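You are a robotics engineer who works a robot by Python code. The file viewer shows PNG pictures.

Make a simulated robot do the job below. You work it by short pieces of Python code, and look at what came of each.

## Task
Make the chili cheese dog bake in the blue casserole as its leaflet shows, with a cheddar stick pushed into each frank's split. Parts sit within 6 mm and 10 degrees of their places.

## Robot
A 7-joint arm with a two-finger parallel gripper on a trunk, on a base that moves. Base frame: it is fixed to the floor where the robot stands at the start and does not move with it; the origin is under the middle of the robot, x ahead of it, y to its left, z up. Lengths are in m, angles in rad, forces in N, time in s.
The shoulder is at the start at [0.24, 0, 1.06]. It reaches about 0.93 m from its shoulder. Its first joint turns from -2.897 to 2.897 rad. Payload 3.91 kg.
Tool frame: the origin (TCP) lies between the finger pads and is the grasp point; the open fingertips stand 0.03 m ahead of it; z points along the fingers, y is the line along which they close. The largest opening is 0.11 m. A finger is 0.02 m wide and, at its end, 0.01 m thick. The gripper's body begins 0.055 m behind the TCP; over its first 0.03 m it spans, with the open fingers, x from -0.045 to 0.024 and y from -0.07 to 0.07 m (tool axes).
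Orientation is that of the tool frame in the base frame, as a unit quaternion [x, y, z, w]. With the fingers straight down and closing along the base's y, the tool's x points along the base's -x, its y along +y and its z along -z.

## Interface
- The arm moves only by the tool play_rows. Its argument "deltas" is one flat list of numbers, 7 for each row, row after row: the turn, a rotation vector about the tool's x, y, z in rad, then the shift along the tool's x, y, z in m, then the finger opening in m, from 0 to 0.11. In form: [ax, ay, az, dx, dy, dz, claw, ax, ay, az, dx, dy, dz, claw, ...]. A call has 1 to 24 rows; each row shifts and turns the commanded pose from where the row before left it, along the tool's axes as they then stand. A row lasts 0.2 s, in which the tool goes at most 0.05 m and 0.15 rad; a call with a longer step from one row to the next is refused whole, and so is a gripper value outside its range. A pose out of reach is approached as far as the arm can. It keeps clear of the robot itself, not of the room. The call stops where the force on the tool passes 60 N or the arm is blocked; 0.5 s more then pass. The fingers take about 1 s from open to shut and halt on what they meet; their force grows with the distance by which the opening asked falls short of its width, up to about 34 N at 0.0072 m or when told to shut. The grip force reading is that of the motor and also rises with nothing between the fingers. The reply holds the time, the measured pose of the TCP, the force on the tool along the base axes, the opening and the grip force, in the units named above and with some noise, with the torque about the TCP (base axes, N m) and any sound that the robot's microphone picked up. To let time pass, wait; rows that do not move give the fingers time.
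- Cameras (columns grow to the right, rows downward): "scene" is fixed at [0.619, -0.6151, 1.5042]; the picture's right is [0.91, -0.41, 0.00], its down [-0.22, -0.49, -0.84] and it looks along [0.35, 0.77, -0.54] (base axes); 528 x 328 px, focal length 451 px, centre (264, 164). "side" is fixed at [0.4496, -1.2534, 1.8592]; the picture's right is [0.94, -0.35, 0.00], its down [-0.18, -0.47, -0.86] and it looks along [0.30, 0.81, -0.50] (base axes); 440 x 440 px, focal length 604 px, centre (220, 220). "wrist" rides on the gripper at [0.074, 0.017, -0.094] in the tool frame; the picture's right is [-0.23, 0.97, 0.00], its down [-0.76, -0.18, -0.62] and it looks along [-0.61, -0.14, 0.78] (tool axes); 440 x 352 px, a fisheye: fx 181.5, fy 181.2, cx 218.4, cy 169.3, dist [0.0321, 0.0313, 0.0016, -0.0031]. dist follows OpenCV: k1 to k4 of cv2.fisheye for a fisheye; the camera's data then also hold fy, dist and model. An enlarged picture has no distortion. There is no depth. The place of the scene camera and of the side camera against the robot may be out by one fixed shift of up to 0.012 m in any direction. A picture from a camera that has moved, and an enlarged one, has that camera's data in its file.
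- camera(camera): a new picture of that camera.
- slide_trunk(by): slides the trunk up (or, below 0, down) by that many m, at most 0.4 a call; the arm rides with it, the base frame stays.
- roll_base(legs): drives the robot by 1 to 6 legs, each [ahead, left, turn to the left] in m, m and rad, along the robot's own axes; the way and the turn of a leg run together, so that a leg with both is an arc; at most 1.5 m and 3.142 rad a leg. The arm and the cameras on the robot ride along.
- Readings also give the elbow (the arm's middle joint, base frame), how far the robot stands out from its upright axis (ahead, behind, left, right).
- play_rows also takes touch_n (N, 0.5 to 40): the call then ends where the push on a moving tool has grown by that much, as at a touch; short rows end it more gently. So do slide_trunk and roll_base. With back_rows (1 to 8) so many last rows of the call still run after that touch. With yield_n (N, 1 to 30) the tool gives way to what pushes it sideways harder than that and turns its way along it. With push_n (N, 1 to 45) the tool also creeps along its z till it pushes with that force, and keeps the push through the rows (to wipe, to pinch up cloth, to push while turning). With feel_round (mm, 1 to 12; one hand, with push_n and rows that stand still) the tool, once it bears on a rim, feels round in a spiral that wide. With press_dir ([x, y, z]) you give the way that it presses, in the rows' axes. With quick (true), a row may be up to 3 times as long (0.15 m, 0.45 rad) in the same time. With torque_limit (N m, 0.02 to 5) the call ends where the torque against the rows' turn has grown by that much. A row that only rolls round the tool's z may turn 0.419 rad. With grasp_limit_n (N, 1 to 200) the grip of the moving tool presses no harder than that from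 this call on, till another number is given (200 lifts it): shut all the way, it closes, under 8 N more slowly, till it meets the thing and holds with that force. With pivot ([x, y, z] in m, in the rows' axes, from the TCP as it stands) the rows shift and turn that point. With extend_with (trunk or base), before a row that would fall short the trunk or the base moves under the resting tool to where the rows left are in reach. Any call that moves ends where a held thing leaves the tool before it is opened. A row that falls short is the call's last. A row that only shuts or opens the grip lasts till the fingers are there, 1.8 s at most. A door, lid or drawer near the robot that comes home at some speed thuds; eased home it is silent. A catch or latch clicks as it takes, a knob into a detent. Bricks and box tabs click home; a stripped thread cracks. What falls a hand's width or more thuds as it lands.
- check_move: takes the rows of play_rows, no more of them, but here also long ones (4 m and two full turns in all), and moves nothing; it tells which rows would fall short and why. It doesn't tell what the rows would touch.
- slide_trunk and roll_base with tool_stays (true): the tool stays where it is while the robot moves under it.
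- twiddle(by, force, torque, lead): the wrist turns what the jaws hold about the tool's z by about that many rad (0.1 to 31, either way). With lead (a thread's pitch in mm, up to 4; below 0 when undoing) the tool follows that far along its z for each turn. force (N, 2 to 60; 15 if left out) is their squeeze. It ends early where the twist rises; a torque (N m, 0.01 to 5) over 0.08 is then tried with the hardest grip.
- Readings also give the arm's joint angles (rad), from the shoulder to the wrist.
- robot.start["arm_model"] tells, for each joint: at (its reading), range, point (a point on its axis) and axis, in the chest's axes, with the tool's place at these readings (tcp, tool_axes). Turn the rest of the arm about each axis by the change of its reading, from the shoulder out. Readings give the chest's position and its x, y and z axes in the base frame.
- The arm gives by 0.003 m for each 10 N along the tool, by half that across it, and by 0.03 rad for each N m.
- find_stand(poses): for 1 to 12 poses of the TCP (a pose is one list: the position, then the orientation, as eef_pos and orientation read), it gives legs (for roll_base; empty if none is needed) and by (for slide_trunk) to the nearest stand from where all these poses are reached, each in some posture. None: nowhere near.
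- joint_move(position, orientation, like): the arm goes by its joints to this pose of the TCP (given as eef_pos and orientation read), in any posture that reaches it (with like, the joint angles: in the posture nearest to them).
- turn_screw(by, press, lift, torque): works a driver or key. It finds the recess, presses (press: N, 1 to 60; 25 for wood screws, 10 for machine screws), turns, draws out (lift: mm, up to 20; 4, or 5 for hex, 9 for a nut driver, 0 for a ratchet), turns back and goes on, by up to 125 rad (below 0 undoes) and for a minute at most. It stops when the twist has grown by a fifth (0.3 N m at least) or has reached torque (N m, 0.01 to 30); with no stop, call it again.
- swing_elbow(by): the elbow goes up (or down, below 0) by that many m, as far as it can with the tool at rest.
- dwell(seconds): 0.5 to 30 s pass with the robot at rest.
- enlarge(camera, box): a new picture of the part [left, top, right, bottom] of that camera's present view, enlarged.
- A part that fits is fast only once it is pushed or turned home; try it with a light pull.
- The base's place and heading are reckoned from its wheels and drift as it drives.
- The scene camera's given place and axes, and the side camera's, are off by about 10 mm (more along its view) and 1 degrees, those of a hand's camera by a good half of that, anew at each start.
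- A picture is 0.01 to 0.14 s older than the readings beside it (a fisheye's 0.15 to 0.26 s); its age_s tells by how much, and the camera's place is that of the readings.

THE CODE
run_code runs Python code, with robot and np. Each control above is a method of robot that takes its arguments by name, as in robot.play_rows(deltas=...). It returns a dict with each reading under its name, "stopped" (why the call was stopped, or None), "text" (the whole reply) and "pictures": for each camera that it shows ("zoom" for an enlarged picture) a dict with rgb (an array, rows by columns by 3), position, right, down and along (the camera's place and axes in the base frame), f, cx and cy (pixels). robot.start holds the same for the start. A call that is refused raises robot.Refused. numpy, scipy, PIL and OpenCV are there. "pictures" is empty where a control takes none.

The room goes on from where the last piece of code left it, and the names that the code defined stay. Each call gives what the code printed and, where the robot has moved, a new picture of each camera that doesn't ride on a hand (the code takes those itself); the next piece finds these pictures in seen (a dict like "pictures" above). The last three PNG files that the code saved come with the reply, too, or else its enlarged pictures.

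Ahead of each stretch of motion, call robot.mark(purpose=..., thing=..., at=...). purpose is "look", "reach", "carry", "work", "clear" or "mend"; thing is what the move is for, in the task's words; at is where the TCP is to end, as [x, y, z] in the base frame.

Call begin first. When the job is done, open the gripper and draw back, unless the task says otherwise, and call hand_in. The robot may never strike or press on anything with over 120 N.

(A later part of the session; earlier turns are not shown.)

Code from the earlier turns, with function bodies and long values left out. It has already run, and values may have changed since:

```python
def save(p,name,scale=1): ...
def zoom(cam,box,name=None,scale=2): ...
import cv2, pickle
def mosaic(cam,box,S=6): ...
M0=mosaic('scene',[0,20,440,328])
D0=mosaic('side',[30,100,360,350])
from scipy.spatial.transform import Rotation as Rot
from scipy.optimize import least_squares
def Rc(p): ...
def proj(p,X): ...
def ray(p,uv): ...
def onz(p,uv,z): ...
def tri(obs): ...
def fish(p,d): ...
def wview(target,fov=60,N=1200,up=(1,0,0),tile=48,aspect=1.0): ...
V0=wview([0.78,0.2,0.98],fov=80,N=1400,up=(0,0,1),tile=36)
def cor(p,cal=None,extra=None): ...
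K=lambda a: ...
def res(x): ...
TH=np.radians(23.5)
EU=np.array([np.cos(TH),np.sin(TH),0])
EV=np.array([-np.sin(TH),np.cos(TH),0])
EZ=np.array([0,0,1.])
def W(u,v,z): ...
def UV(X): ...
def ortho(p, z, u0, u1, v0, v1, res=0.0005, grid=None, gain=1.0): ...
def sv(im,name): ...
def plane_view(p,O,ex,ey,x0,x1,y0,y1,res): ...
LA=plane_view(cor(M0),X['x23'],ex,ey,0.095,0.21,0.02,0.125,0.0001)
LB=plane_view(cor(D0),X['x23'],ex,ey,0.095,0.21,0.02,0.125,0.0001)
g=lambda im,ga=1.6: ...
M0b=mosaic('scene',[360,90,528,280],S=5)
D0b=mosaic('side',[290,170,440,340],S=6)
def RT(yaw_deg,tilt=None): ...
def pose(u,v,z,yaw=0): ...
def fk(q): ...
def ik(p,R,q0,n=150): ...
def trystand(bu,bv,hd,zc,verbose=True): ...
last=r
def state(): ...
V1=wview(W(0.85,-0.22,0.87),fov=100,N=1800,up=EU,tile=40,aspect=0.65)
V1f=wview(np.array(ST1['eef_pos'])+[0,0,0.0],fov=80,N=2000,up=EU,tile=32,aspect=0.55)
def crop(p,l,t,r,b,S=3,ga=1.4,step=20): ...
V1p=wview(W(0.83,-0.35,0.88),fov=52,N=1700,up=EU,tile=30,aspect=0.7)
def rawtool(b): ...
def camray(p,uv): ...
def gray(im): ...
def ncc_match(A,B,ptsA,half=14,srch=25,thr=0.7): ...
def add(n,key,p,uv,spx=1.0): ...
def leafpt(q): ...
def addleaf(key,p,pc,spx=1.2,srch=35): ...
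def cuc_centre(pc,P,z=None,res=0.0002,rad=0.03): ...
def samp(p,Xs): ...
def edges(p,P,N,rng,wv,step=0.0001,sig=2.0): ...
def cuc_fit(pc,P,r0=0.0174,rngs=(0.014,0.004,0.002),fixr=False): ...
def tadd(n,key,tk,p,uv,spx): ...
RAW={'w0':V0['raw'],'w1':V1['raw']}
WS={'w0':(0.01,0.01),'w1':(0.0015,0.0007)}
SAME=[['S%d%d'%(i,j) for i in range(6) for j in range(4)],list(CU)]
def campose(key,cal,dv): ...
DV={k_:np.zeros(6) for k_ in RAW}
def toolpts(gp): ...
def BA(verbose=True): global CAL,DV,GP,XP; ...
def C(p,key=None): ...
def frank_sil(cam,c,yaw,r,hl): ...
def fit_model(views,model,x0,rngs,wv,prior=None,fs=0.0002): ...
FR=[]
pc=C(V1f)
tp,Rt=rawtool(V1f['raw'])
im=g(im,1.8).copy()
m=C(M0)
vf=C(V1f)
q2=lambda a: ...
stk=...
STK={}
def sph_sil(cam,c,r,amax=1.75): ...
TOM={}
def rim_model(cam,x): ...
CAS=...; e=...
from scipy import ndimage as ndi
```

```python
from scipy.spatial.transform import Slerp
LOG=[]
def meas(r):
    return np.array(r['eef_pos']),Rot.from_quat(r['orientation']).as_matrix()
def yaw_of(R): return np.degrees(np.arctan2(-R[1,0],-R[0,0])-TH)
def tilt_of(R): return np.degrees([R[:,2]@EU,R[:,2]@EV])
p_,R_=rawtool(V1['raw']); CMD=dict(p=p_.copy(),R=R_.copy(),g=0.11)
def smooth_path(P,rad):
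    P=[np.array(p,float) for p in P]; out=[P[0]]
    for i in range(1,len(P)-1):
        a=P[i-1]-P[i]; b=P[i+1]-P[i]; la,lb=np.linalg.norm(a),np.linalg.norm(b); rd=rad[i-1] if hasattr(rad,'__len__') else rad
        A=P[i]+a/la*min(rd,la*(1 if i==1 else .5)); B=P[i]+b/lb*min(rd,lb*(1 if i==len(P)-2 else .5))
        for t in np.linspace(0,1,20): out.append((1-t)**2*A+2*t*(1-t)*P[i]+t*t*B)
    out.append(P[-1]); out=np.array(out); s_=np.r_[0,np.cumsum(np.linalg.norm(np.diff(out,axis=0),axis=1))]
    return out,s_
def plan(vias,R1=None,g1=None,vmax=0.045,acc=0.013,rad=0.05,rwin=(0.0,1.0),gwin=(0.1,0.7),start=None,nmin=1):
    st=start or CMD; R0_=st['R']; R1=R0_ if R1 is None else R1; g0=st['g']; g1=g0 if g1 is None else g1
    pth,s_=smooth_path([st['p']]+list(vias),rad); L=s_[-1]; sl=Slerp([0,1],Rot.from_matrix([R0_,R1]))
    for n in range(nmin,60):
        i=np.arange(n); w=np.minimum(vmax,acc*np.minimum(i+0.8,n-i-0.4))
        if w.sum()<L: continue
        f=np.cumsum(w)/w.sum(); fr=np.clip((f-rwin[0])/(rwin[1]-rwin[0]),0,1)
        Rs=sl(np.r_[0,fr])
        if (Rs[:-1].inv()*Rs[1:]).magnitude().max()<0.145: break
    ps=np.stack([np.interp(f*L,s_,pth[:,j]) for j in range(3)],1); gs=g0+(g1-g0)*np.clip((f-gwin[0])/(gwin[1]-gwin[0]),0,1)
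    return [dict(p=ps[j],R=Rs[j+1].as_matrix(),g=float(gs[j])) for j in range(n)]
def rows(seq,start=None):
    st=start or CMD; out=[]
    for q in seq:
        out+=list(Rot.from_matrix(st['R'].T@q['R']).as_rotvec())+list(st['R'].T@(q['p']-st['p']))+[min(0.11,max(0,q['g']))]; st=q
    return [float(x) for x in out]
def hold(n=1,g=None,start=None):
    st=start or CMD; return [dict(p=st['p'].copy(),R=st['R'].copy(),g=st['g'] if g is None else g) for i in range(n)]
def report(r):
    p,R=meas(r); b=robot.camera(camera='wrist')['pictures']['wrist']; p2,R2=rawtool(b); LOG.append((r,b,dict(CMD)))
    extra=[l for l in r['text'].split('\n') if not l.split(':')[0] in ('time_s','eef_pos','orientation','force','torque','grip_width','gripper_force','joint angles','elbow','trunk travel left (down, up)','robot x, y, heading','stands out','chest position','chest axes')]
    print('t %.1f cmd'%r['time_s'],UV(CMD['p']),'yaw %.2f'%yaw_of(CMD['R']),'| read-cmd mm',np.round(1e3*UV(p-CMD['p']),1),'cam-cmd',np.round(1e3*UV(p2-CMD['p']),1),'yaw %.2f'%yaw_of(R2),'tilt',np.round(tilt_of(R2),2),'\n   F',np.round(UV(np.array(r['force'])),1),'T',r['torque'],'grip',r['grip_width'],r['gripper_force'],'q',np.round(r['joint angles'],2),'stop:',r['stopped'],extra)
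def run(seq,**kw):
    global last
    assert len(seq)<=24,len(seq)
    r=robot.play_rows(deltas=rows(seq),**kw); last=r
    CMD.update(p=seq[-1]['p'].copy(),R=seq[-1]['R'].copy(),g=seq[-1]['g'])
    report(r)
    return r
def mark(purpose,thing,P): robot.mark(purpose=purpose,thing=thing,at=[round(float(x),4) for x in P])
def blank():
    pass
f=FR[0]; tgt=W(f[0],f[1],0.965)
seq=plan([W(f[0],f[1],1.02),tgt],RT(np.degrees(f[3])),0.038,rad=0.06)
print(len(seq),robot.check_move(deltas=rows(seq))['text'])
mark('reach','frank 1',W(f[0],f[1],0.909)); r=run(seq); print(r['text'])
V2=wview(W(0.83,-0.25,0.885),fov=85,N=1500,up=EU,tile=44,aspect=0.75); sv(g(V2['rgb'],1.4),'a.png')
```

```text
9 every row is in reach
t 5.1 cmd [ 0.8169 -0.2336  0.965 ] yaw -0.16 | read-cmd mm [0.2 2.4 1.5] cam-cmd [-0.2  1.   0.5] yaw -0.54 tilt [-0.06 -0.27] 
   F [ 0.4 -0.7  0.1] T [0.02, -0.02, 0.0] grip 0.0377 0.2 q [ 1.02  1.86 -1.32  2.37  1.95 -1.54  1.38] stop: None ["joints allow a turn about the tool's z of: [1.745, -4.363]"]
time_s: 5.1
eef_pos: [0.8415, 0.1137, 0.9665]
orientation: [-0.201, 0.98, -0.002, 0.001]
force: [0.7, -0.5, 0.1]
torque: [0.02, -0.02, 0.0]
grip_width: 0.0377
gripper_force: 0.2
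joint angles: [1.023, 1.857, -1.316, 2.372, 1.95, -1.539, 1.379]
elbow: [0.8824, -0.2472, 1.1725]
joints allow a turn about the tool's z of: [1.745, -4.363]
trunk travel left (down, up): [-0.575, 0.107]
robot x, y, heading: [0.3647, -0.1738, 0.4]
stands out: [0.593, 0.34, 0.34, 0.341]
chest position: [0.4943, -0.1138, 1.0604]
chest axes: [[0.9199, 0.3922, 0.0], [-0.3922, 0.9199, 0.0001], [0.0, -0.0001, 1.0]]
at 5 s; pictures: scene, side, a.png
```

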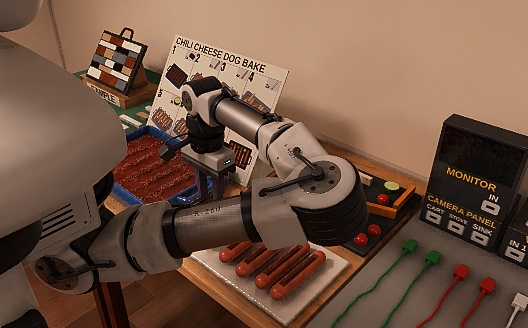

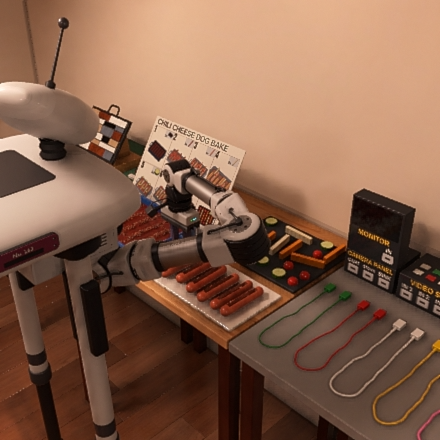

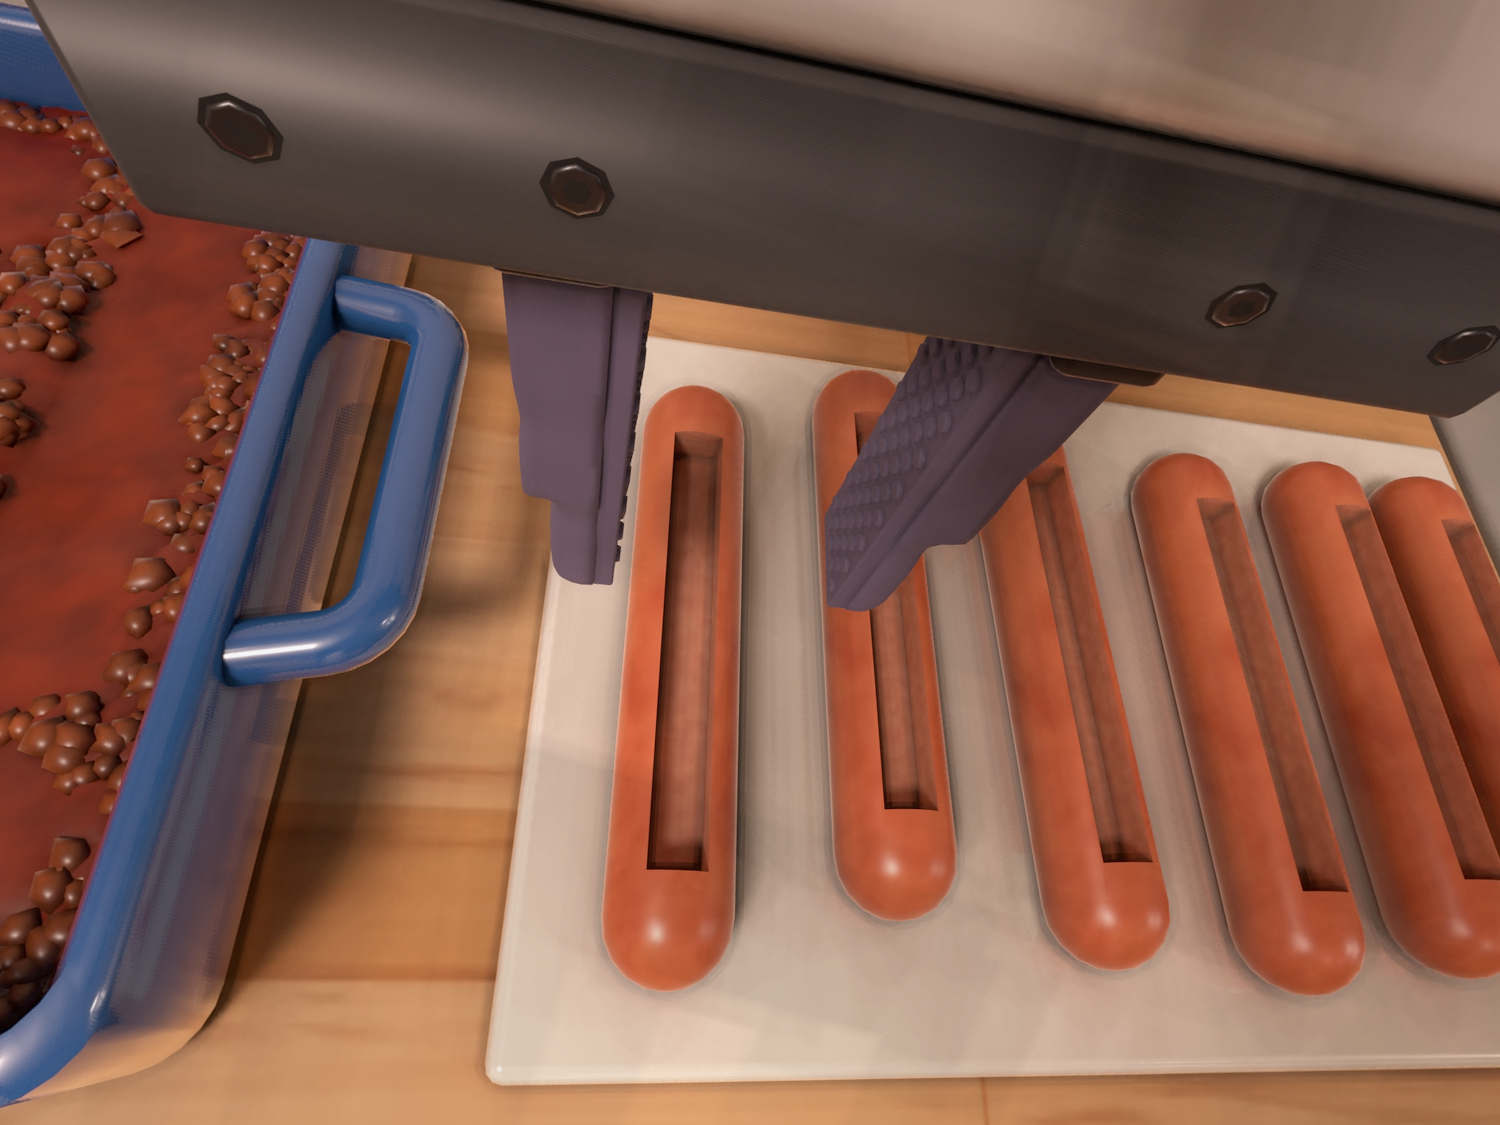

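```python
def reg(V,key): V['key']=key; RAW[key]=V['raw']; WS[key]=(0.0015,0.0007); DV[key]=np.zeros(6)
reg(V2,'w2')
for n,uv in {'S00':(675,432),'S01':(722,436),'S02':(647,869),'S03':(708,871),'S10':(853,412),'S12':(885,808),'S13':(938,810),'S22':(1103,861),'S23':(1152,862),'S30':(1198,497),'S31':(1232,500),'S32':(1304,890),'S33':(1348,892),'S40':(1335,504),'S41':(1367,507),'S42':(1464,878)}.items(): add(n,'w2',V2,uv,1.2)
_tp=toolpts
def toolpts(gp):
    d=_tp(gp); h=gp[4]-0.055+0.0377/2+0.00005; d.update(Ln2=[gp[5],h,.03],Rn2=[gp[5],-h,.03]); return d
tadd('Ln2','wrist',None,V2,(612,584),1.5); tadd('Rn2','wrist',None,V2,(829,606),1.5); tadd('s4','wrist',None,V2,(1463,345),1.5)
sb=BA()
def truetool(V):
    tp0,Rt=rawtool(V['raw']); e=DV.get(V.get('key'),np.zeros(6)); c=V['raw']['position']; Q=Rot.from_rotvec(e[:3]).as_matrix()
    return c+Q@(tp0-c)+e[3:],Q@Rt
tp,Rt=truetool(V2); print(UV(tp),yaw_of(Rt),tilt_of(Rt))
FR=[]
for i in range(6):
    S=np.array([UV(XP['S%d%d'%(i,j)]) for j in range(4)]); c=S.mean(0); dd=S[:2].mean(0)-S[2:].mean(0); yw=np.arctan2(dd[1],dd[0]); FR.append(np.r_[c[:2],c[2]-0.0122,yw]); print(FR[-1],np.degrees(yw))
x,e=fit_model([C(V2)],lambda cam,x:frank_sil(cam,W(x[0],x[1],x[2]),x[3],0.0135,0.0604),FR[0],(0.003,0.0015),(-1,1.3,0.3)); print(x,e)
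print('plate',UV(tri([(C(V2),(492,1077)),(C(V1p),(165,1090))])[0]))
```

```text
cost 23.025040851141313 n 690
scene [ 0.0014  0.0062 -0.0089  0.0075 -0.0029 -0.0013] [0.0015 0.002  0.0016 0.0017 0.0013 0.0031]
side [-0.001  -0.0022 -0.0006  0.0011  0.0012 -0.0024] [0.0015 0.0021 0.0017 0.0034 0.0024 0.006 ]
wrist [ 0.0019  0.0056 -0.0081  0.0043  0.0091 -0.0054] [0.0021 0.0015 0.0014 0.0002 0.0004 0.0007]
gp [ 0.023  -0.0642  0.0459  0.0252  0.0559  0.0094]
scene  n 100 med 0.07
side  n 76 med 0.07
w0 [-0.0028 -0.0017 -0.0038  0.0058 -0.0025 -0.0004] n 43 med 0.07
w1 [ 0.0001  0.0003 -0.     -0.0004  0.0004  0.    ] n 43 med 0.21
w2 [-0.0009 -0.0002  0.0001  0.0004 -0.0004 -0.    ] n 16 med 0.35
[ 0.8168 -0.2332  0.9655] -0.5334946955759807 [-0.0672 -0.3191]
[ 0.8168 -0.2324  0.8834 -0.0013] -0.07310361667075288
[ 0.8309 -0.2821  0.8831  0.0206] 1.1790634238175486
[ 0.8216 -0.3319  0.8833  0.0369] 2.112706745033561
[ 0.8169 -0.3837  0.8833  0.007 ] 0.40283965207682854
[ 0.8208 -0.4314  0.8831 -0.0046] -0.26164399898567464
[ 0.8204 -0.4694  0.8832 -0.0101] -0.5796339636749537
[ 0.8164 -0.2322  0.8842 -0.0033] 3.910289522858648e-05
plate [ 0.7266 -0.1998  0.8688]
at 5 s; pictures: none, as the robot has not moved
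```

```python
CAS,e=fit_model([C(M0),C(V1),C(D0),C(V0)],rim_model,CAS,(0.004,0.002),(1,0,-1.2),prior=lambda x:[5*(x[6]-0.0035)]); print(CAS,e)
def place_uv(k_,kind):
    dv=0.1195-0.0478*k_; du=(-1 if k_%2==0 else 1)*(0.0237 if kind=='f' else -0.0784); y=CAS[2]
    return np.array([CAS[0]+du*np.cos(y)-dv*np.sin(y),CAS[1]+du*np.sin(y)+dv*np.cos(y)])
print([place_uv(k_,'f') for k_ in range(6)])
seq=plan([W(0.8166,-0.2326,0.9075)],RT(0.1),vmax=0.02,acc=0.009)
seq+=hold(1,0.0,seq[-1])
r=run(seq,grasp_limit_n=12)
V3=wview(W(0.82,-0.2326,0.885),fov=85,N=1200,up=EU,tile=50,aspect=1.0); sv(g(V3['rgb'],1.4),'a.png')
```

```text
[0.8427 0.02   0.0047 0.1121 0.1598 0.9114 0.0035] 0.00012815945665212774
[array([0.8184, 0.1393]), array([0.8661, 0.0918]), array([0.8189, 0.0437]), array([ 0.8665, -0.0038]), array([ 0.8193, -0.0519]), array([ 0.867 , -0.0994])]
t 8.0 cmd [ 0.8166 -0.2326  0.9075] yaw 0.10 | read-cmd mm [-0.4  0.3 -0.4] cam-cmd [0.1 0.6 1.3] yaw 0.08 tilt [-0.13 -0.21] 
   F [ 0.5 -0.2  0.2] T [-0.04, -0.02, -0.02] grip 0.0274 10.3 q [ 1.    1.8  -1.48  2.42  1.8  -1.46  1.4 ] stop: None ["joints allow a turn about the tool's z of: [1.571, -4.363]"]
at 8 s; pictures: scene, side, a.png
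```

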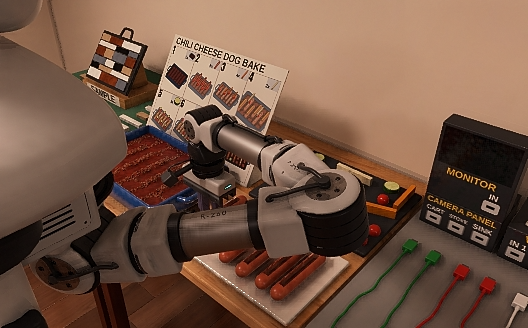

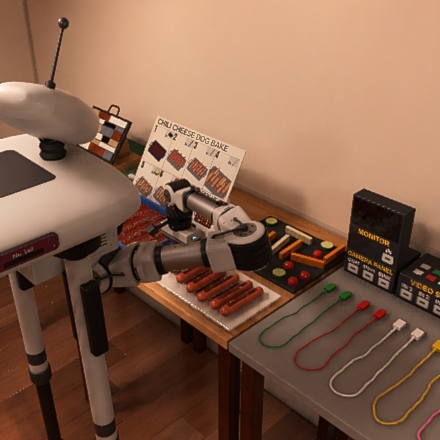

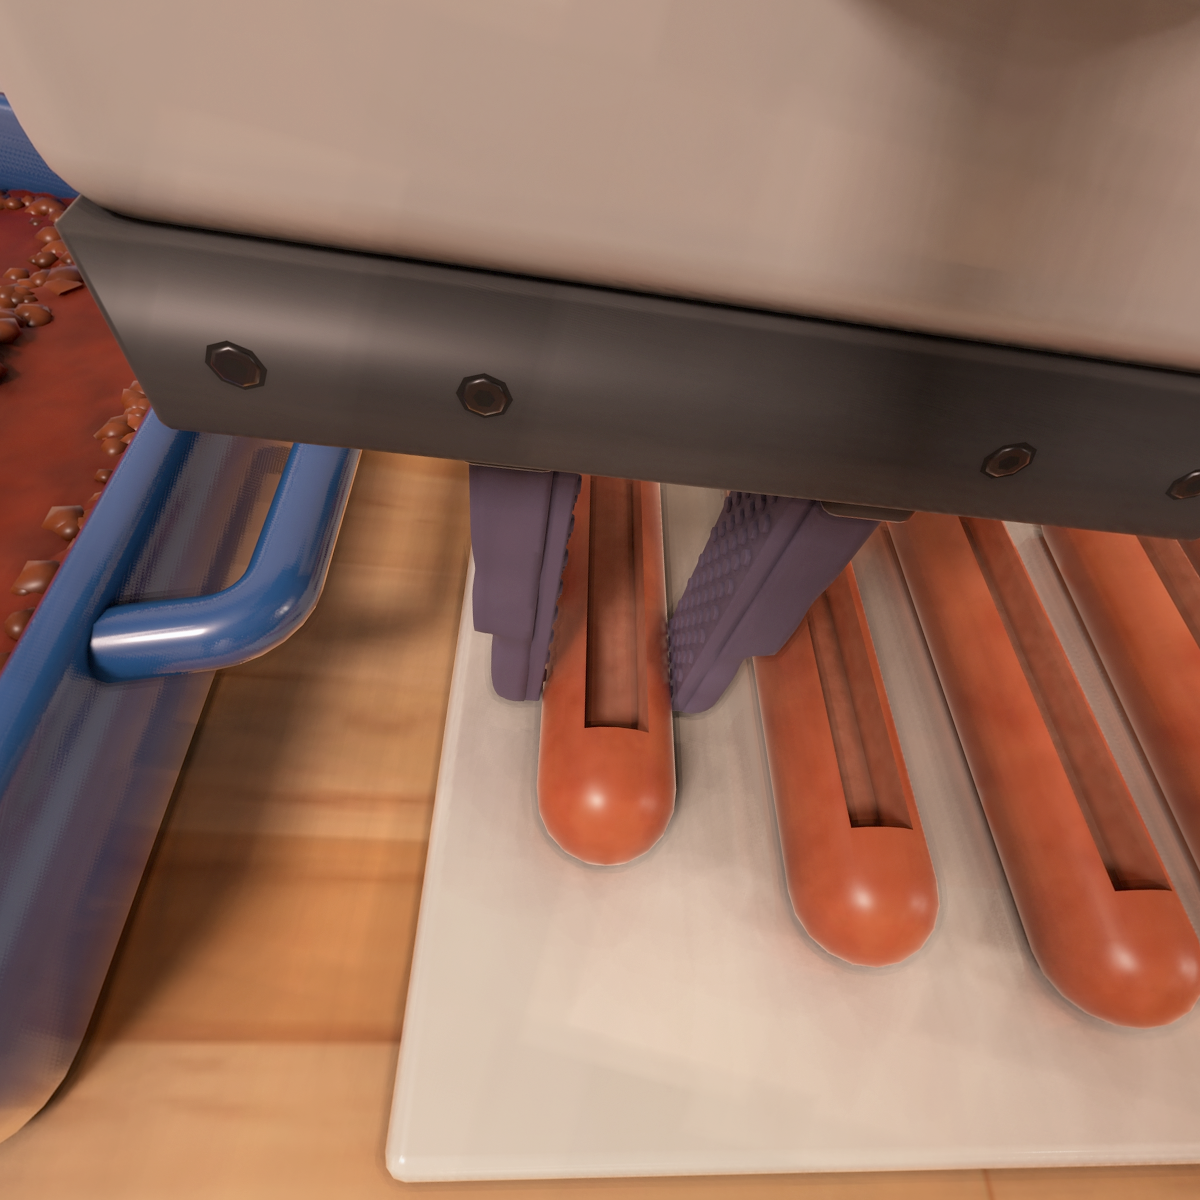

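```python
t=place_uv(0,'f'); p0=UV(CMD['p'])
mark('carry','frank 1',W(t[0],t[1],0.929))
seq=plan([W(p0[0],p0[1],0.995),W(t[0],t[1],0.995),W(t[0],t[1],0.948)],RT(np.degrees(CAS[2])+0.2),rad=[0.05,0.04]); print(len(seq))
r=run(seq)
V4=wview(W(0.83,0.09,0.89),fov=105,N=1800,up=EU,tile=44,aspect=0.75); sv(g(V4['rgb'],1.4),'a.png')
```

```text
14
t 11.3 cmd [0.8184 0.1393 0.948 ] yaw 0.47 | read-cmd mm [-1.5  0.6 -1.8] cam-cmd [-0.9  1.2 -0.1] yaw 0.63 tilt [-0.01 -0.17] 
   F [ 0.5 -0.  -0.7] T [0.0, 0.01, 0.02] grip 0.0274 9.6 q [-0.14  1.84 -1.59  1.62  1.84 -1.54  1.74] stop: None ["joints allow a turn about the tool's z of: [1.396, -4.712]"]
at 11 s; pictures: scene, side, a.png
```

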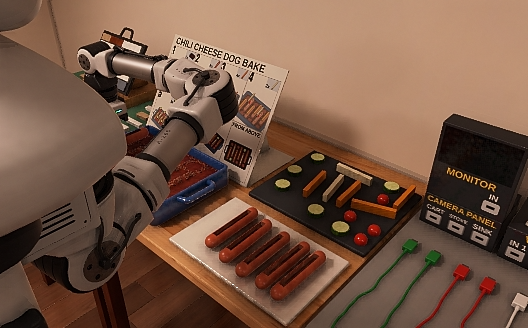

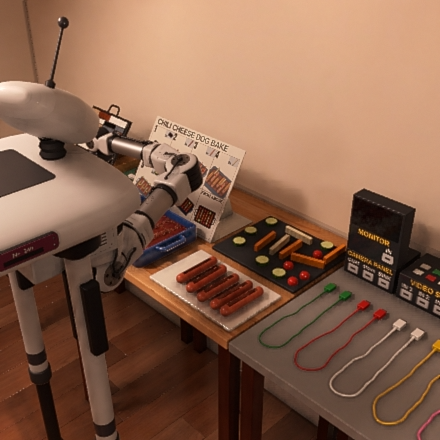

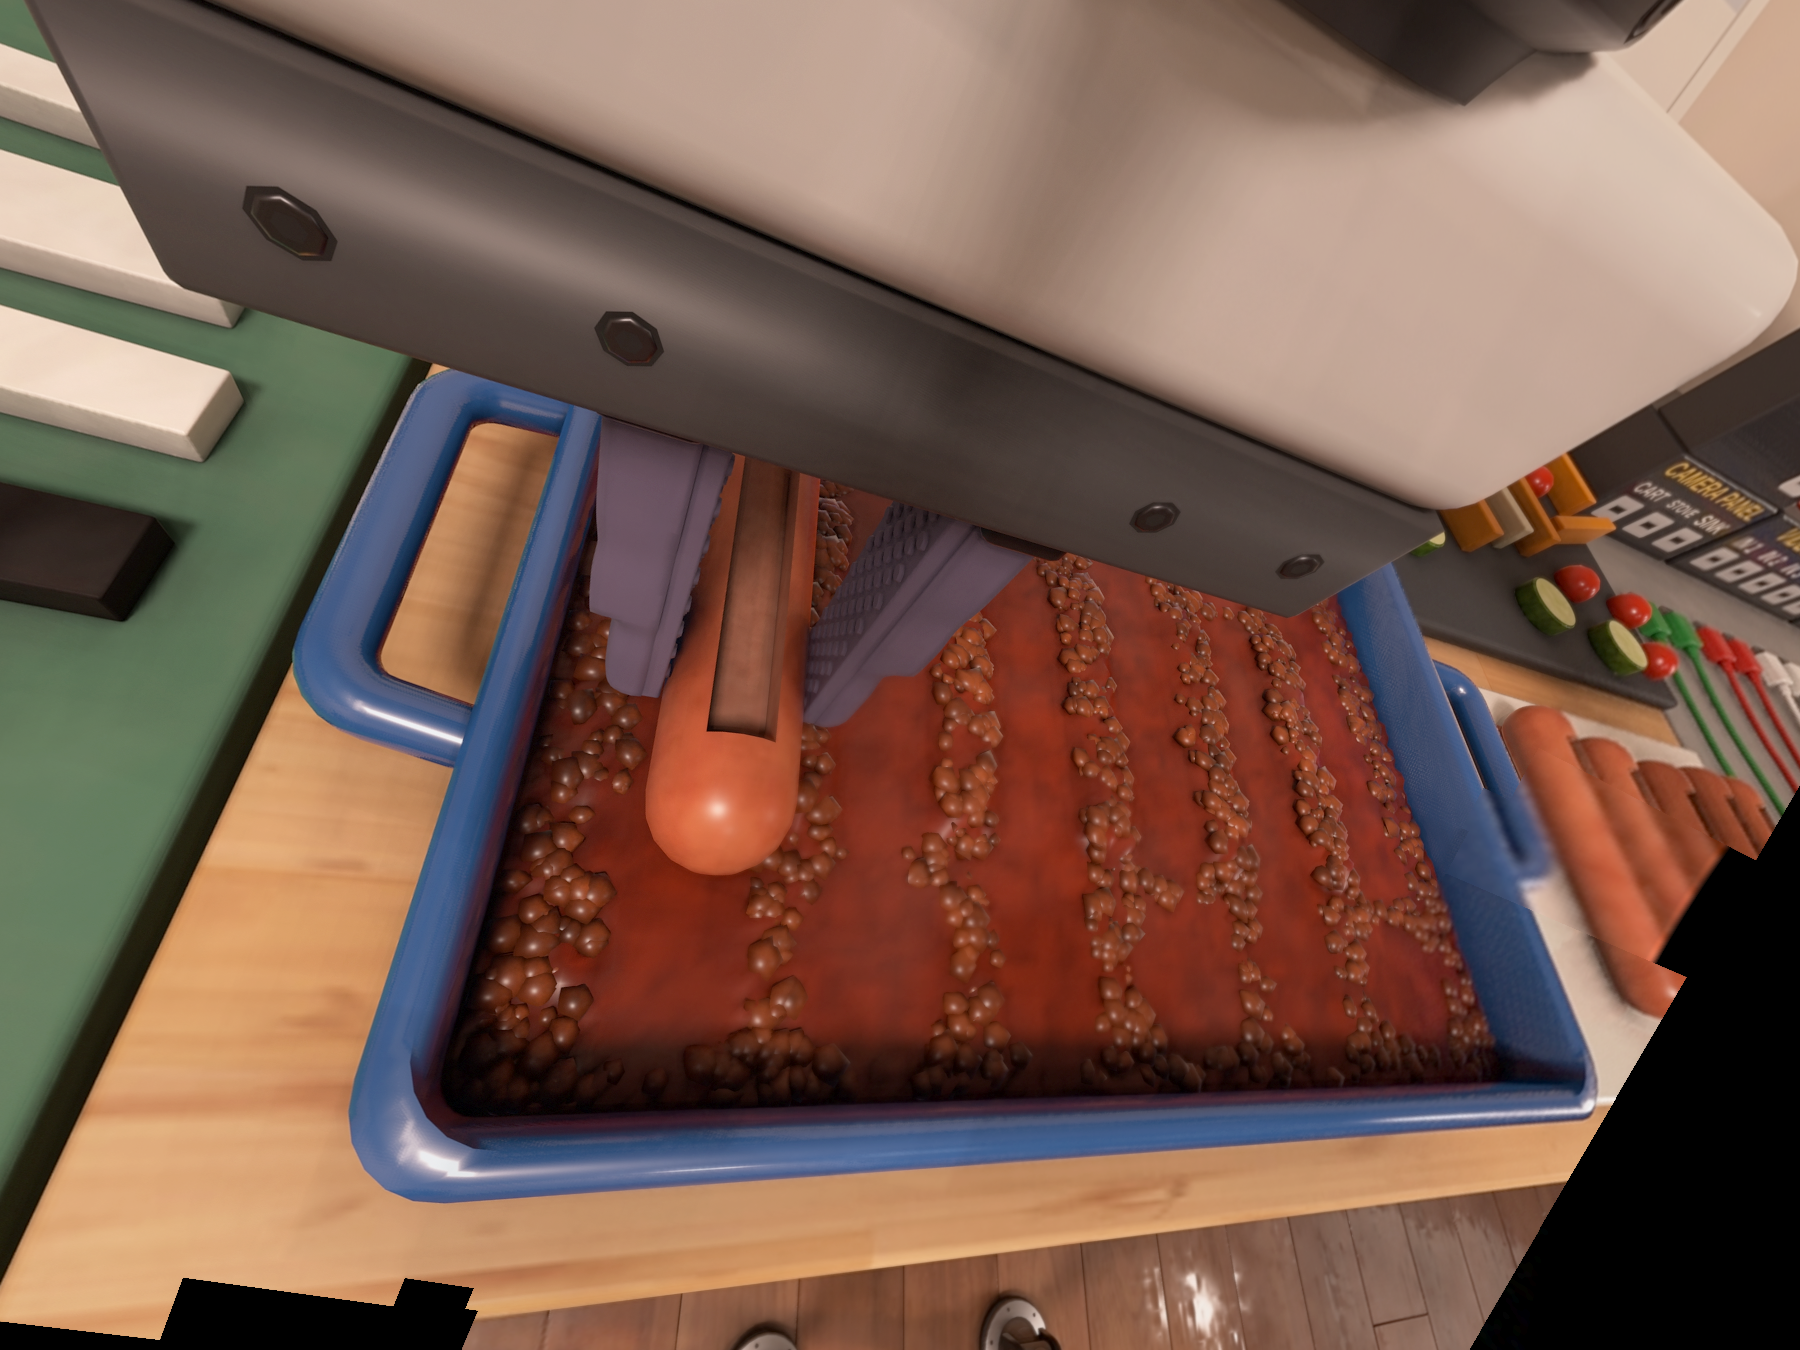

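```python
reg(V4,'w4')
def draw(p,curves,col=(0,255,0),im=None,ga=1.4):
    im=g(p['rgb'],ga).copy() if im is None else im
    for c in curves:
        q=proj(p,np.asarray(c)); cv2.polylines(im,[np.round(q*8).astype(np.int32)],False,col,1,cv2.LINE_AA,3)
    return im
def capsule(u,v,z,yaw,r=0.0135,hl=0.0604):
    t=np.linspace(-np.pi/2,np.pi/2,15); a=np.r_[np.c_[hl+r*np.cos(t),r*np.sin(t)],np.c_[-hl-r*np.cos(t),-r*np.sin(t)]]; a=np.r_[a,a[:1]]
    return W(u+a[:,0]*np.cos(yaw)-a[:,1]*np.sin(yaw),v+a[:,0]*np.sin(yaw)+a[:,1]*np.cos(yaw),np.full(len(a),z))
def circ(u,v,z,r): t=np.linspace(0,2*np.pi,40); return W(u+r*np.cos(t),v+r*np.sin(t),np.full(40,z))
def rect(u,v,z,yaw,hu,hv): a=np.array([[1,1],[1,-1],[-1,-1],[-1,1],[1,1]])*[hu,hv]; return W(u+a[:,0]*np.cos(yaw)-a[:,1]*np.sin(yaw),v+a[:,0]*np.sin(yaw)+a[:,1]*np.cos(yaw),np.full(5,z))
ZC=0.8915
pc=C(V4)
im=draw(pc,[capsule(*place_uv(k_,'f'),ZC,CAS[2]) for k_ in range(6)]+[circ(*place_uv(k_,'c'),ZC,0.019) for k_ in range(6)])
im=draw(pc,[rect(CAS[0],CAS[1],CAS[5],CAS[2],CAS[3]+s_*0.0035,CAS[4]+s_*0.0035) for s_ in (1,-1)]+[rect(CAS[0],CAS[1],ZC,CAS[2],CAS[3]-0.0035,CAS[4]-0.0035)],(255,255,0),im)
sv(im[300:1250,250:1700],'a.png')
tp,Rt=rawtool(V4['raw'])
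x,e=fit_model([pc],lambda cam,x:frank_sil(cam,W(x[0],x[1],x[2]),x[3],0.0135,0.0604),np.r_[UV(tp)[:2],UV(tp)[2]-0.0245,0.01],(0.003,0.0015),(-1,0,0),prior=lambda x:[x[2]-UV(tp)[2]+0.0245,0.05*(x[3]-np.radians(yaw_of(Rt)))]); print(x,e,UV(tp))
```

```text
[0.8169 0.1406 0.9236 0.0067] 0.00021272183360481161 [0.8175 0.1405 0.9479]
at 11 s; pictures: a.png
```

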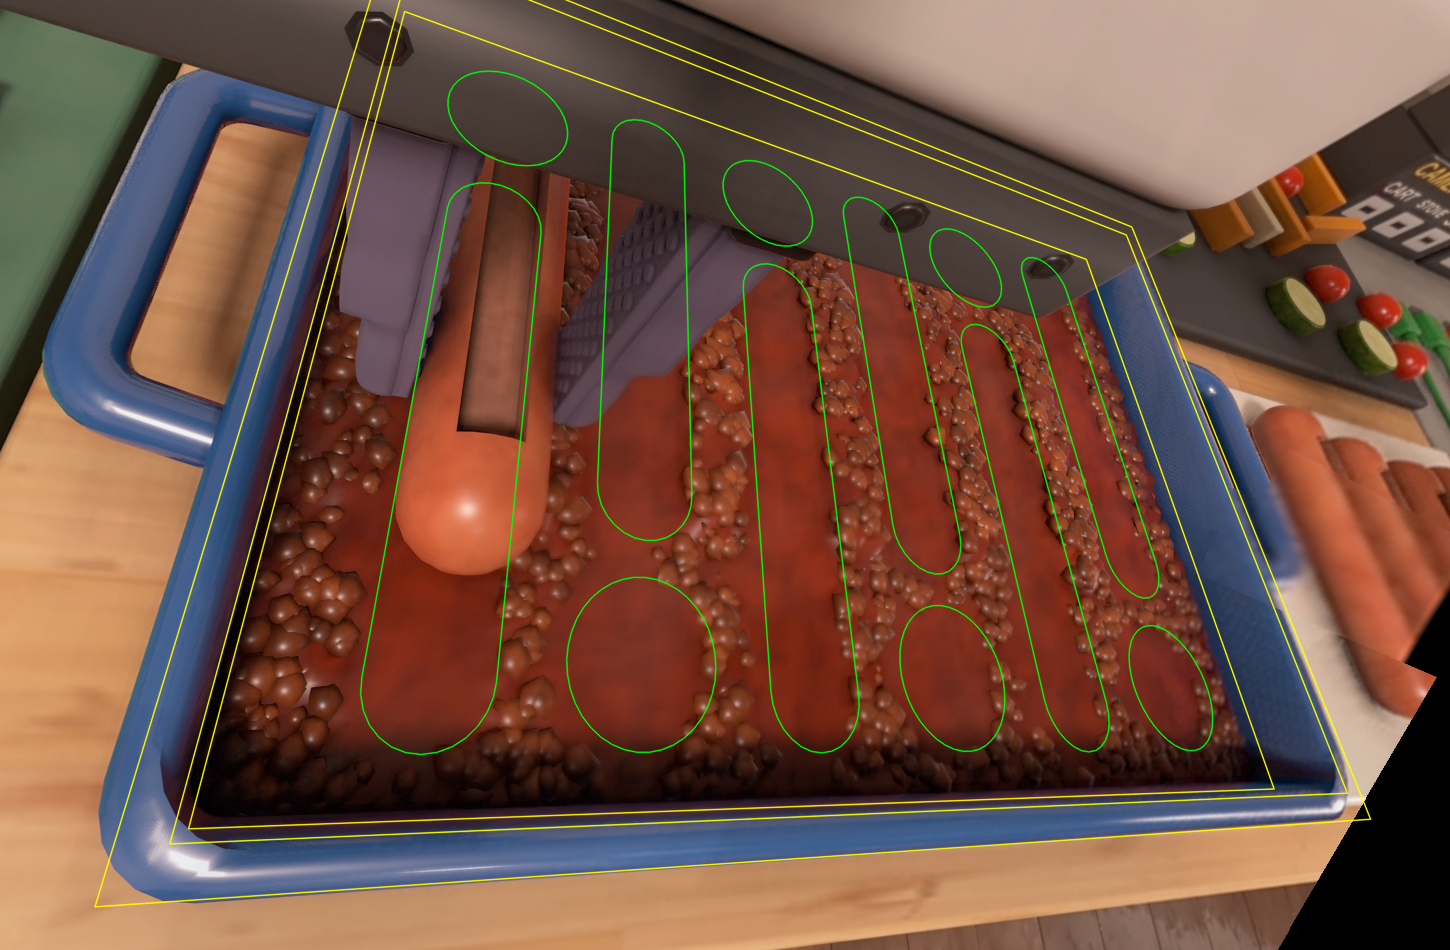

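```python
def hidden(pc,P,extra=()):
    if pc['cam']!='wrist': return np.zeros(len(P),bool)
    tp,Rt=truetool(pc); gw=pc.get('grip',0.11)/2
    o=(pc['position']-tp)@Rt; d=(P-tp)@Rt-o; H=np.zeros(len(P),bool)
    boxes=[([-.03,-.056,-.09],[.0255,.056,-.054]),([-.035,-.062,-.2],[.03,.062,-.075]),([-.011,gw-.001,-.06],[.011,gw+.012,.032]),([-.011,-gw-.012,-.06],[.011,-gw+.001,.032]),([-.011,gw,-.06],[.011,gw+.017,.005]),([-.011,-gw-.017,-.06],[.011,-gw,.005])]+list(extra)
    for lo,hi in boxes:
        with np.errstate(divide='ignore',invalid='ignore'):
            t1=(np.array(lo)-o)/d; t2=(np.array(hi)-o)/d
        a=np.minimum(t1,t2).max(1); b=np.maximum(t1,t2).min(1); H|=(a<b)&(a<1)&(b>0)
    return H
def inimg(p,P,m=6):
    q=proj(p,P); h,w=p['rgb'].shape[:2]; ok=(q[:,0]>m)&(q[:,0]<w-m)&(q[:,1]>m)&(q[:,1]<h-m)&((P-p['position'])@p['along']>0)
    qi=np.clip(q.astype(int),0,[w-1,h-1]); return ok&(p['rgb'][qi[:,1],qi[:,0]].max(1)>3)
def fit_model(views,model,x0,rngs,wv,prior=None,fs=0.0002,extra=(),dbg=None):
    x=np.array(x0,float)
    for rng in rngs:
        E=[]
        for p in views:
            out=model(p['position'],x); P,N=out[:2]; t,st=edges(p,P,N,rng,wv)
            ok=inimg(p,P)&~hidden(p,P,extra)&~hidden(p,P+N*rng*.5,extra)&~hidden(p,P-N*rng*.5,extra)
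            if len(out)>2: ok&=out[2]
            w=np.clip(st/max(1e-6,np.percentile(st[ok],60) if ok.any() else 1),0,1)**2*ok
            Q=P+t[:,None]*N; d=Q-p['position']; d/=np.linalg.norm(d,axis=1)[:,None]; n=N-d*(N*d).sum(1)[:,None]; n/=np.linalg.norm(n,axis=1)[:,None]
            E.append((Q,n,w))
        def f(x):
            r=[w*((model(p['position'],x)[0]-Q)*n).sum(1) for p,(Q,n,w) in zip(views,E)]
            if prior is not None: r.append(np.array(prior(x),float))
            return np.concatenate(r)
        s_=least_squares(f,x,loss='cauchy',f_scale=max(fs,rng/12),x_scale=0.001); x=s_.x
    ww=np.concatenate([e[2] for e in E]); 
    if dbg is not None: dbg.extend(E)
    return x,np.percentile(np.abs(s_.fun[:len(ww)][ww>0.3]),75) if (ww>0.3).any() else 9
V4['grip']=0.0274; V3['grip']=0.0274; V2['grip']=0.0377
for vs in ([V4],[V4,V2],[V4,V2,V1,M0,D0]):
    dbg=[]
    x,e=fit_model([C(v) for v in vs],rim_model,CAS,(0.003,0.0015),(1,0,-1.2),prior=lambda x:[5*(x[6]-0.0035)]+([] if len(vs)>2 else [5*(x[3]-CAS[3]),5*(x[4]-CAS[4])]),dbg=dbg); print(x,e)
pc=C(V4); a_=ortho(pc,0.8885,0.72,0.90,-0.15,0.19,0.0003,gain=1.5); b_=ortho(C(V1),0.8885,0.72,0.90,-0.15,0.19,0.0003,gain=1.5); sv(np.vstack([a_,b_]),'a.png')
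for n,uv in [('c1',(1551,602)),('c5',(1623,645))]: print(n,proj(pc,XP[n]),uv)
```

```text
[0.8424 0.024  0.0073 0.1121 0.1598 0.9096 0.0035] 5.71372527181451e-05
[0.8423 0.0213 0.0076 0.1121 0.1598 0.9082 0.0035] 0.00013907401572253386
[0.8427 0.02   0.0053 0.1122 0.1599 0.9115 0.0034] 0.00016256146558801945
c1 [1564.0388  601.9888] (1551, 602)
c5 [1636.606   644.0175] (1623, 645)
at 11 s; pictures: a.png
```

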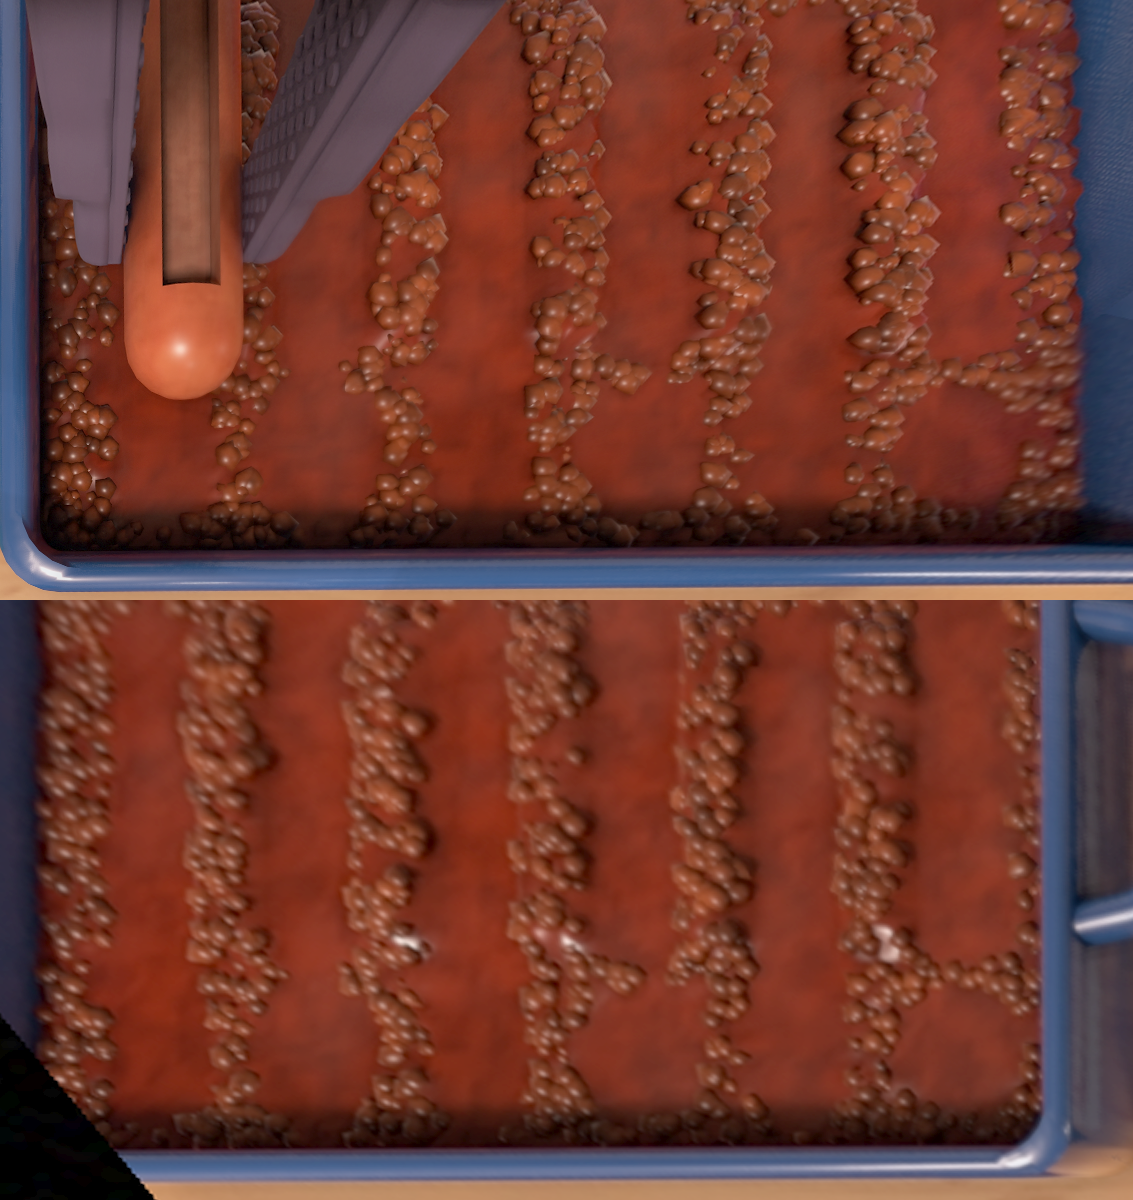

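```python
V4b=wview(W(0.93,-0.38,0.88),fov=42,N=1300,up=EZ,tile=26,aspect=0.55); V4b['key']='w4'; V4b['grip']=0.0274
V4c=wview(W(0.85,0.30,0.87),fov=70,N=1100,up=EU,tile=40,aspect=0.9); V4c['key']='w4'; V4c['grip']=0.0274
sv(g(V4b['rgb'],1.4),'a.png'); sv(g(V4c['rgb'],1.4),'b.png'); sv(cv2.resize(g(M0['rgb'][500:850,250:950],1.4),None,fx=2,fy=2,interpolation=cv2.INTER_CUBIC),'c.png')
```

```text
at 11 s; pictures: a.png, b.png, c.png
```

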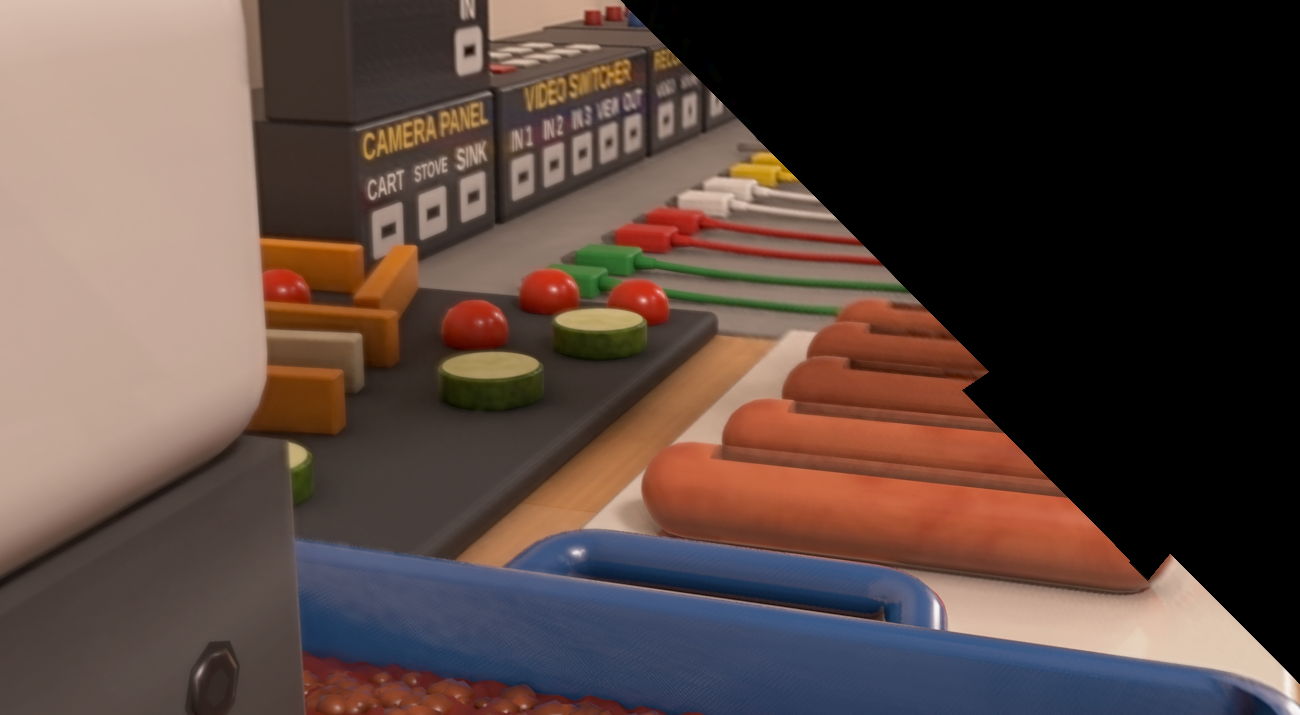

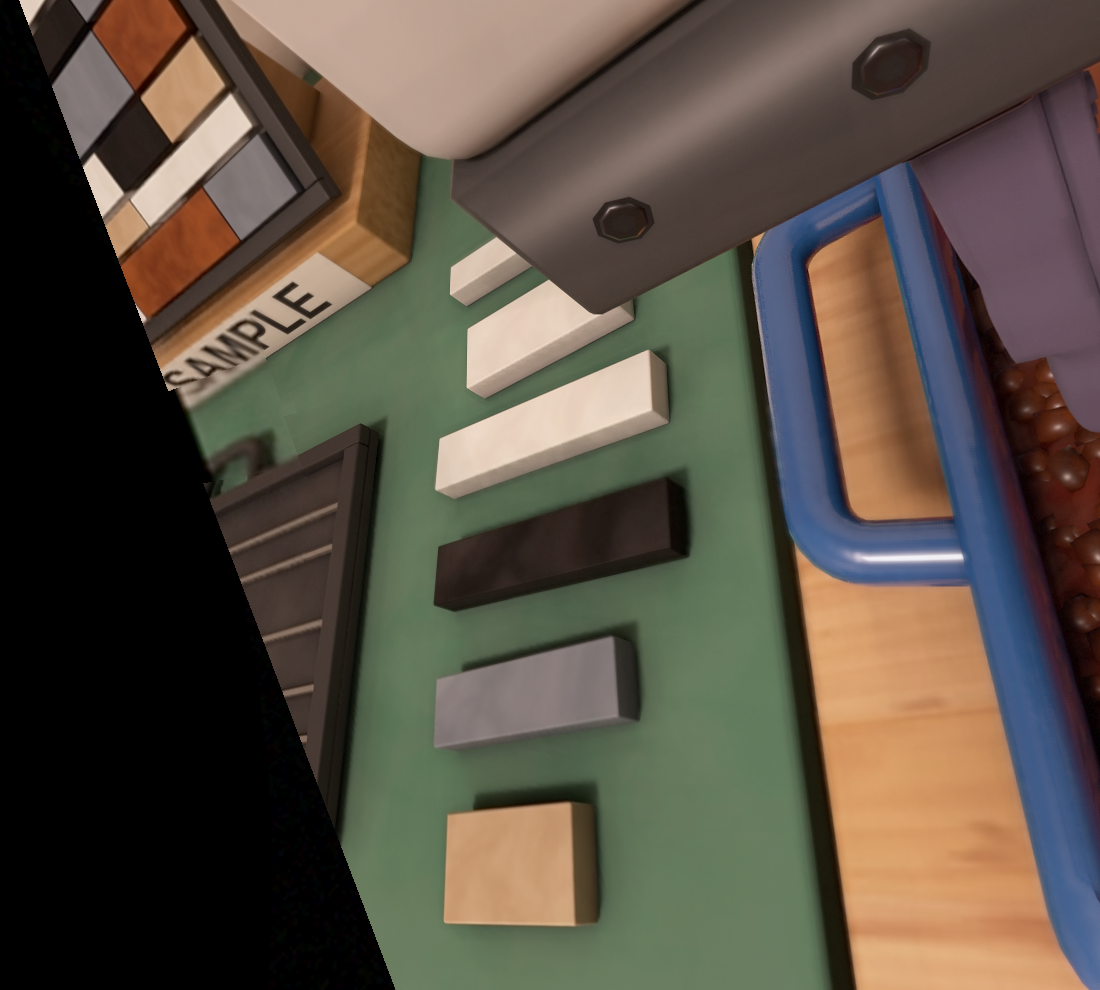

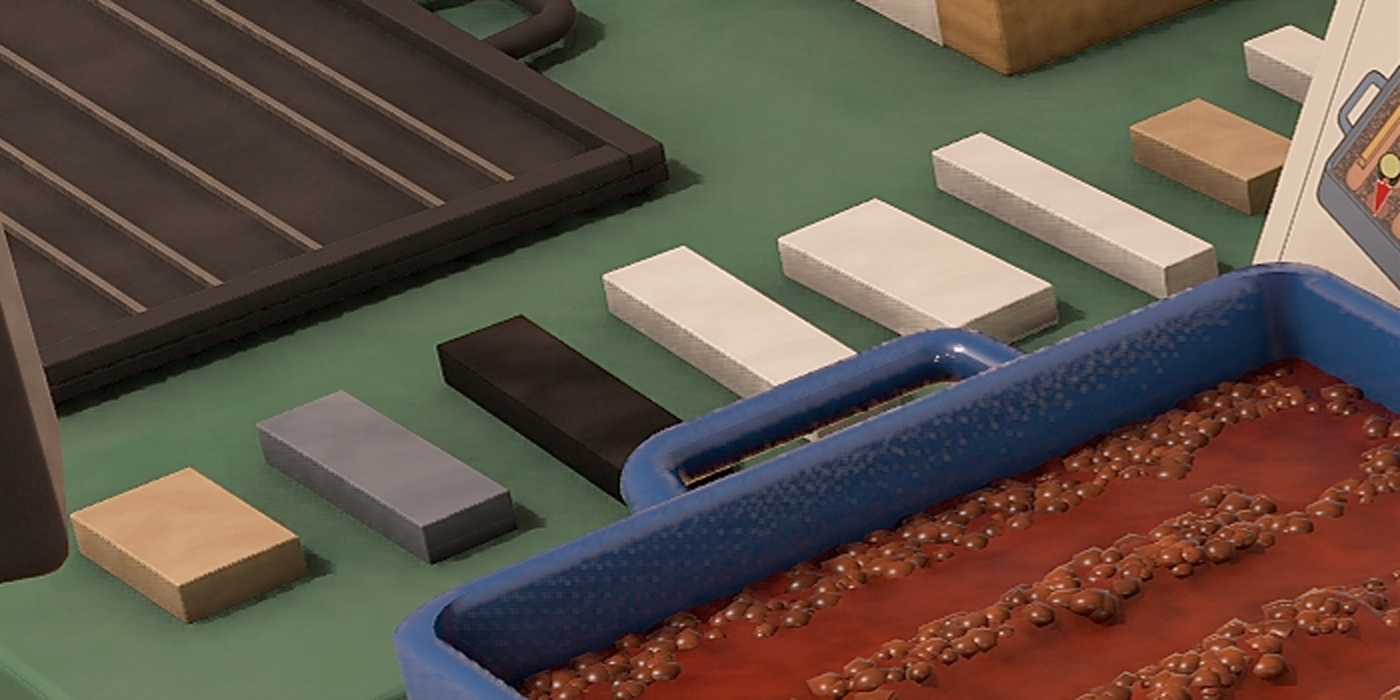

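```python
q3=lambda a:(np.array(a,float)-.5)/2+[250,500]
tl=[((448,814),(189,466)),((444,922),(70,514)),((575,925),(182,587)),((572,801),(299,538)),((437,679),(342,390)),((435,746),(256,425)),((612,636),(510,490)),((619,716),(425,529)),((438,547),(520,315)),((434,604),(437,345)),((439,439),(683,246)),((436,489),(603,274)),((467,329),(876,198)),((467,386),(778,239)),((451,268),(981,133)),((450,292),(933,151))]
for i,(a,b) in enumerate(tl): add('T%d'%i,'w4',V4c,a,1.0); add('T%d'%i,'scene',M0,q3(b),1.0)
SAME.append(['T%d'%i for i in range(16)])
for n,a,b,c in [('Pa',(388,230),(366,637),(377,592)),('Pb',(432,212),(479,686),(467,634)),('Pc',(473,196),(597,740),(560,681)),('Pd',(468,50),(652,588),(586,532)),('Pe',(522,177),(773,821),(694,746))]:
    add(n,'w4',V4b,a,1.2); add(n,'scene',M0b,b,1.0); add(n,'side',D0b,c,1.0)
add('c1','w4',V4b,(492,365),1.2); add('c5','w4',V4b,(600,318),1.2); add('S10','w4',V4b,(722,459),2)
sb=BA()
for n in XP:
    if n[0] in 'c' or n in('S00','S53','T0'): print(n,UV(XP[n]))
```

```text
cost 40.45052749276285 n 812
scene [ 0.0012  0.0062 -0.0089  0.0077 -0.0029 -0.0048] [0.0013 0.0015 0.0014 0.0015 0.0013 0.0024]
side [-0.0012 -0.002  -0.0009  0.0012  0.001  -0.0103] [0.0014 0.0016 0.0015 0.0027 0.0023 0.0046]
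wrist [ 0.0018  0.0052 -0.0084  0.0044  0.0092 -0.0058] [0.002  0.0014 0.0012 0.0002 0.0003 0.0006]
gp [ 0.023  -0.0644  0.0461  0.0253  0.056   0.0094]
scene  n 121 med 0.09
side  n 81 med 0.09
w0 [-0.0024 -0.0019 -0.0031  0.0045 -0.0029 -0.0003] n 43 med 0.07
w1 [ 0.0005  0.0005  0.0003 -0.0005  0.0003  0.0003] n 43 med 0.22
w2 [-0.0005  0.0001  0.0003  0.0002  0.     -0.0006] n 16 med 0.44
w4 [-0.0017 -0.0008 -0.0004  0.0002 -0.0003  0.0001] n 24 med 0.17
S00 [ 0.8697 -0.2258  0.8946]
S53 [ 0.7677 -0.4757  0.8944]
c1 [ 0.9997 -0.3752  0.8829]
c2 [ 1.1844 -0.2447  0.8822]
c3 [ 1.1999 -0.4554  0.8821]
c4 [ 1.0252 -0.2567  0.8831]
c5 [ 0.9868 -0.4505  0.883 ]
c6 [ 1.097  -0.2364  0.882 ]
T0 [0.7611 0.352  0.8701]
at 11 s; pictures: none, as the robot has not moved
```

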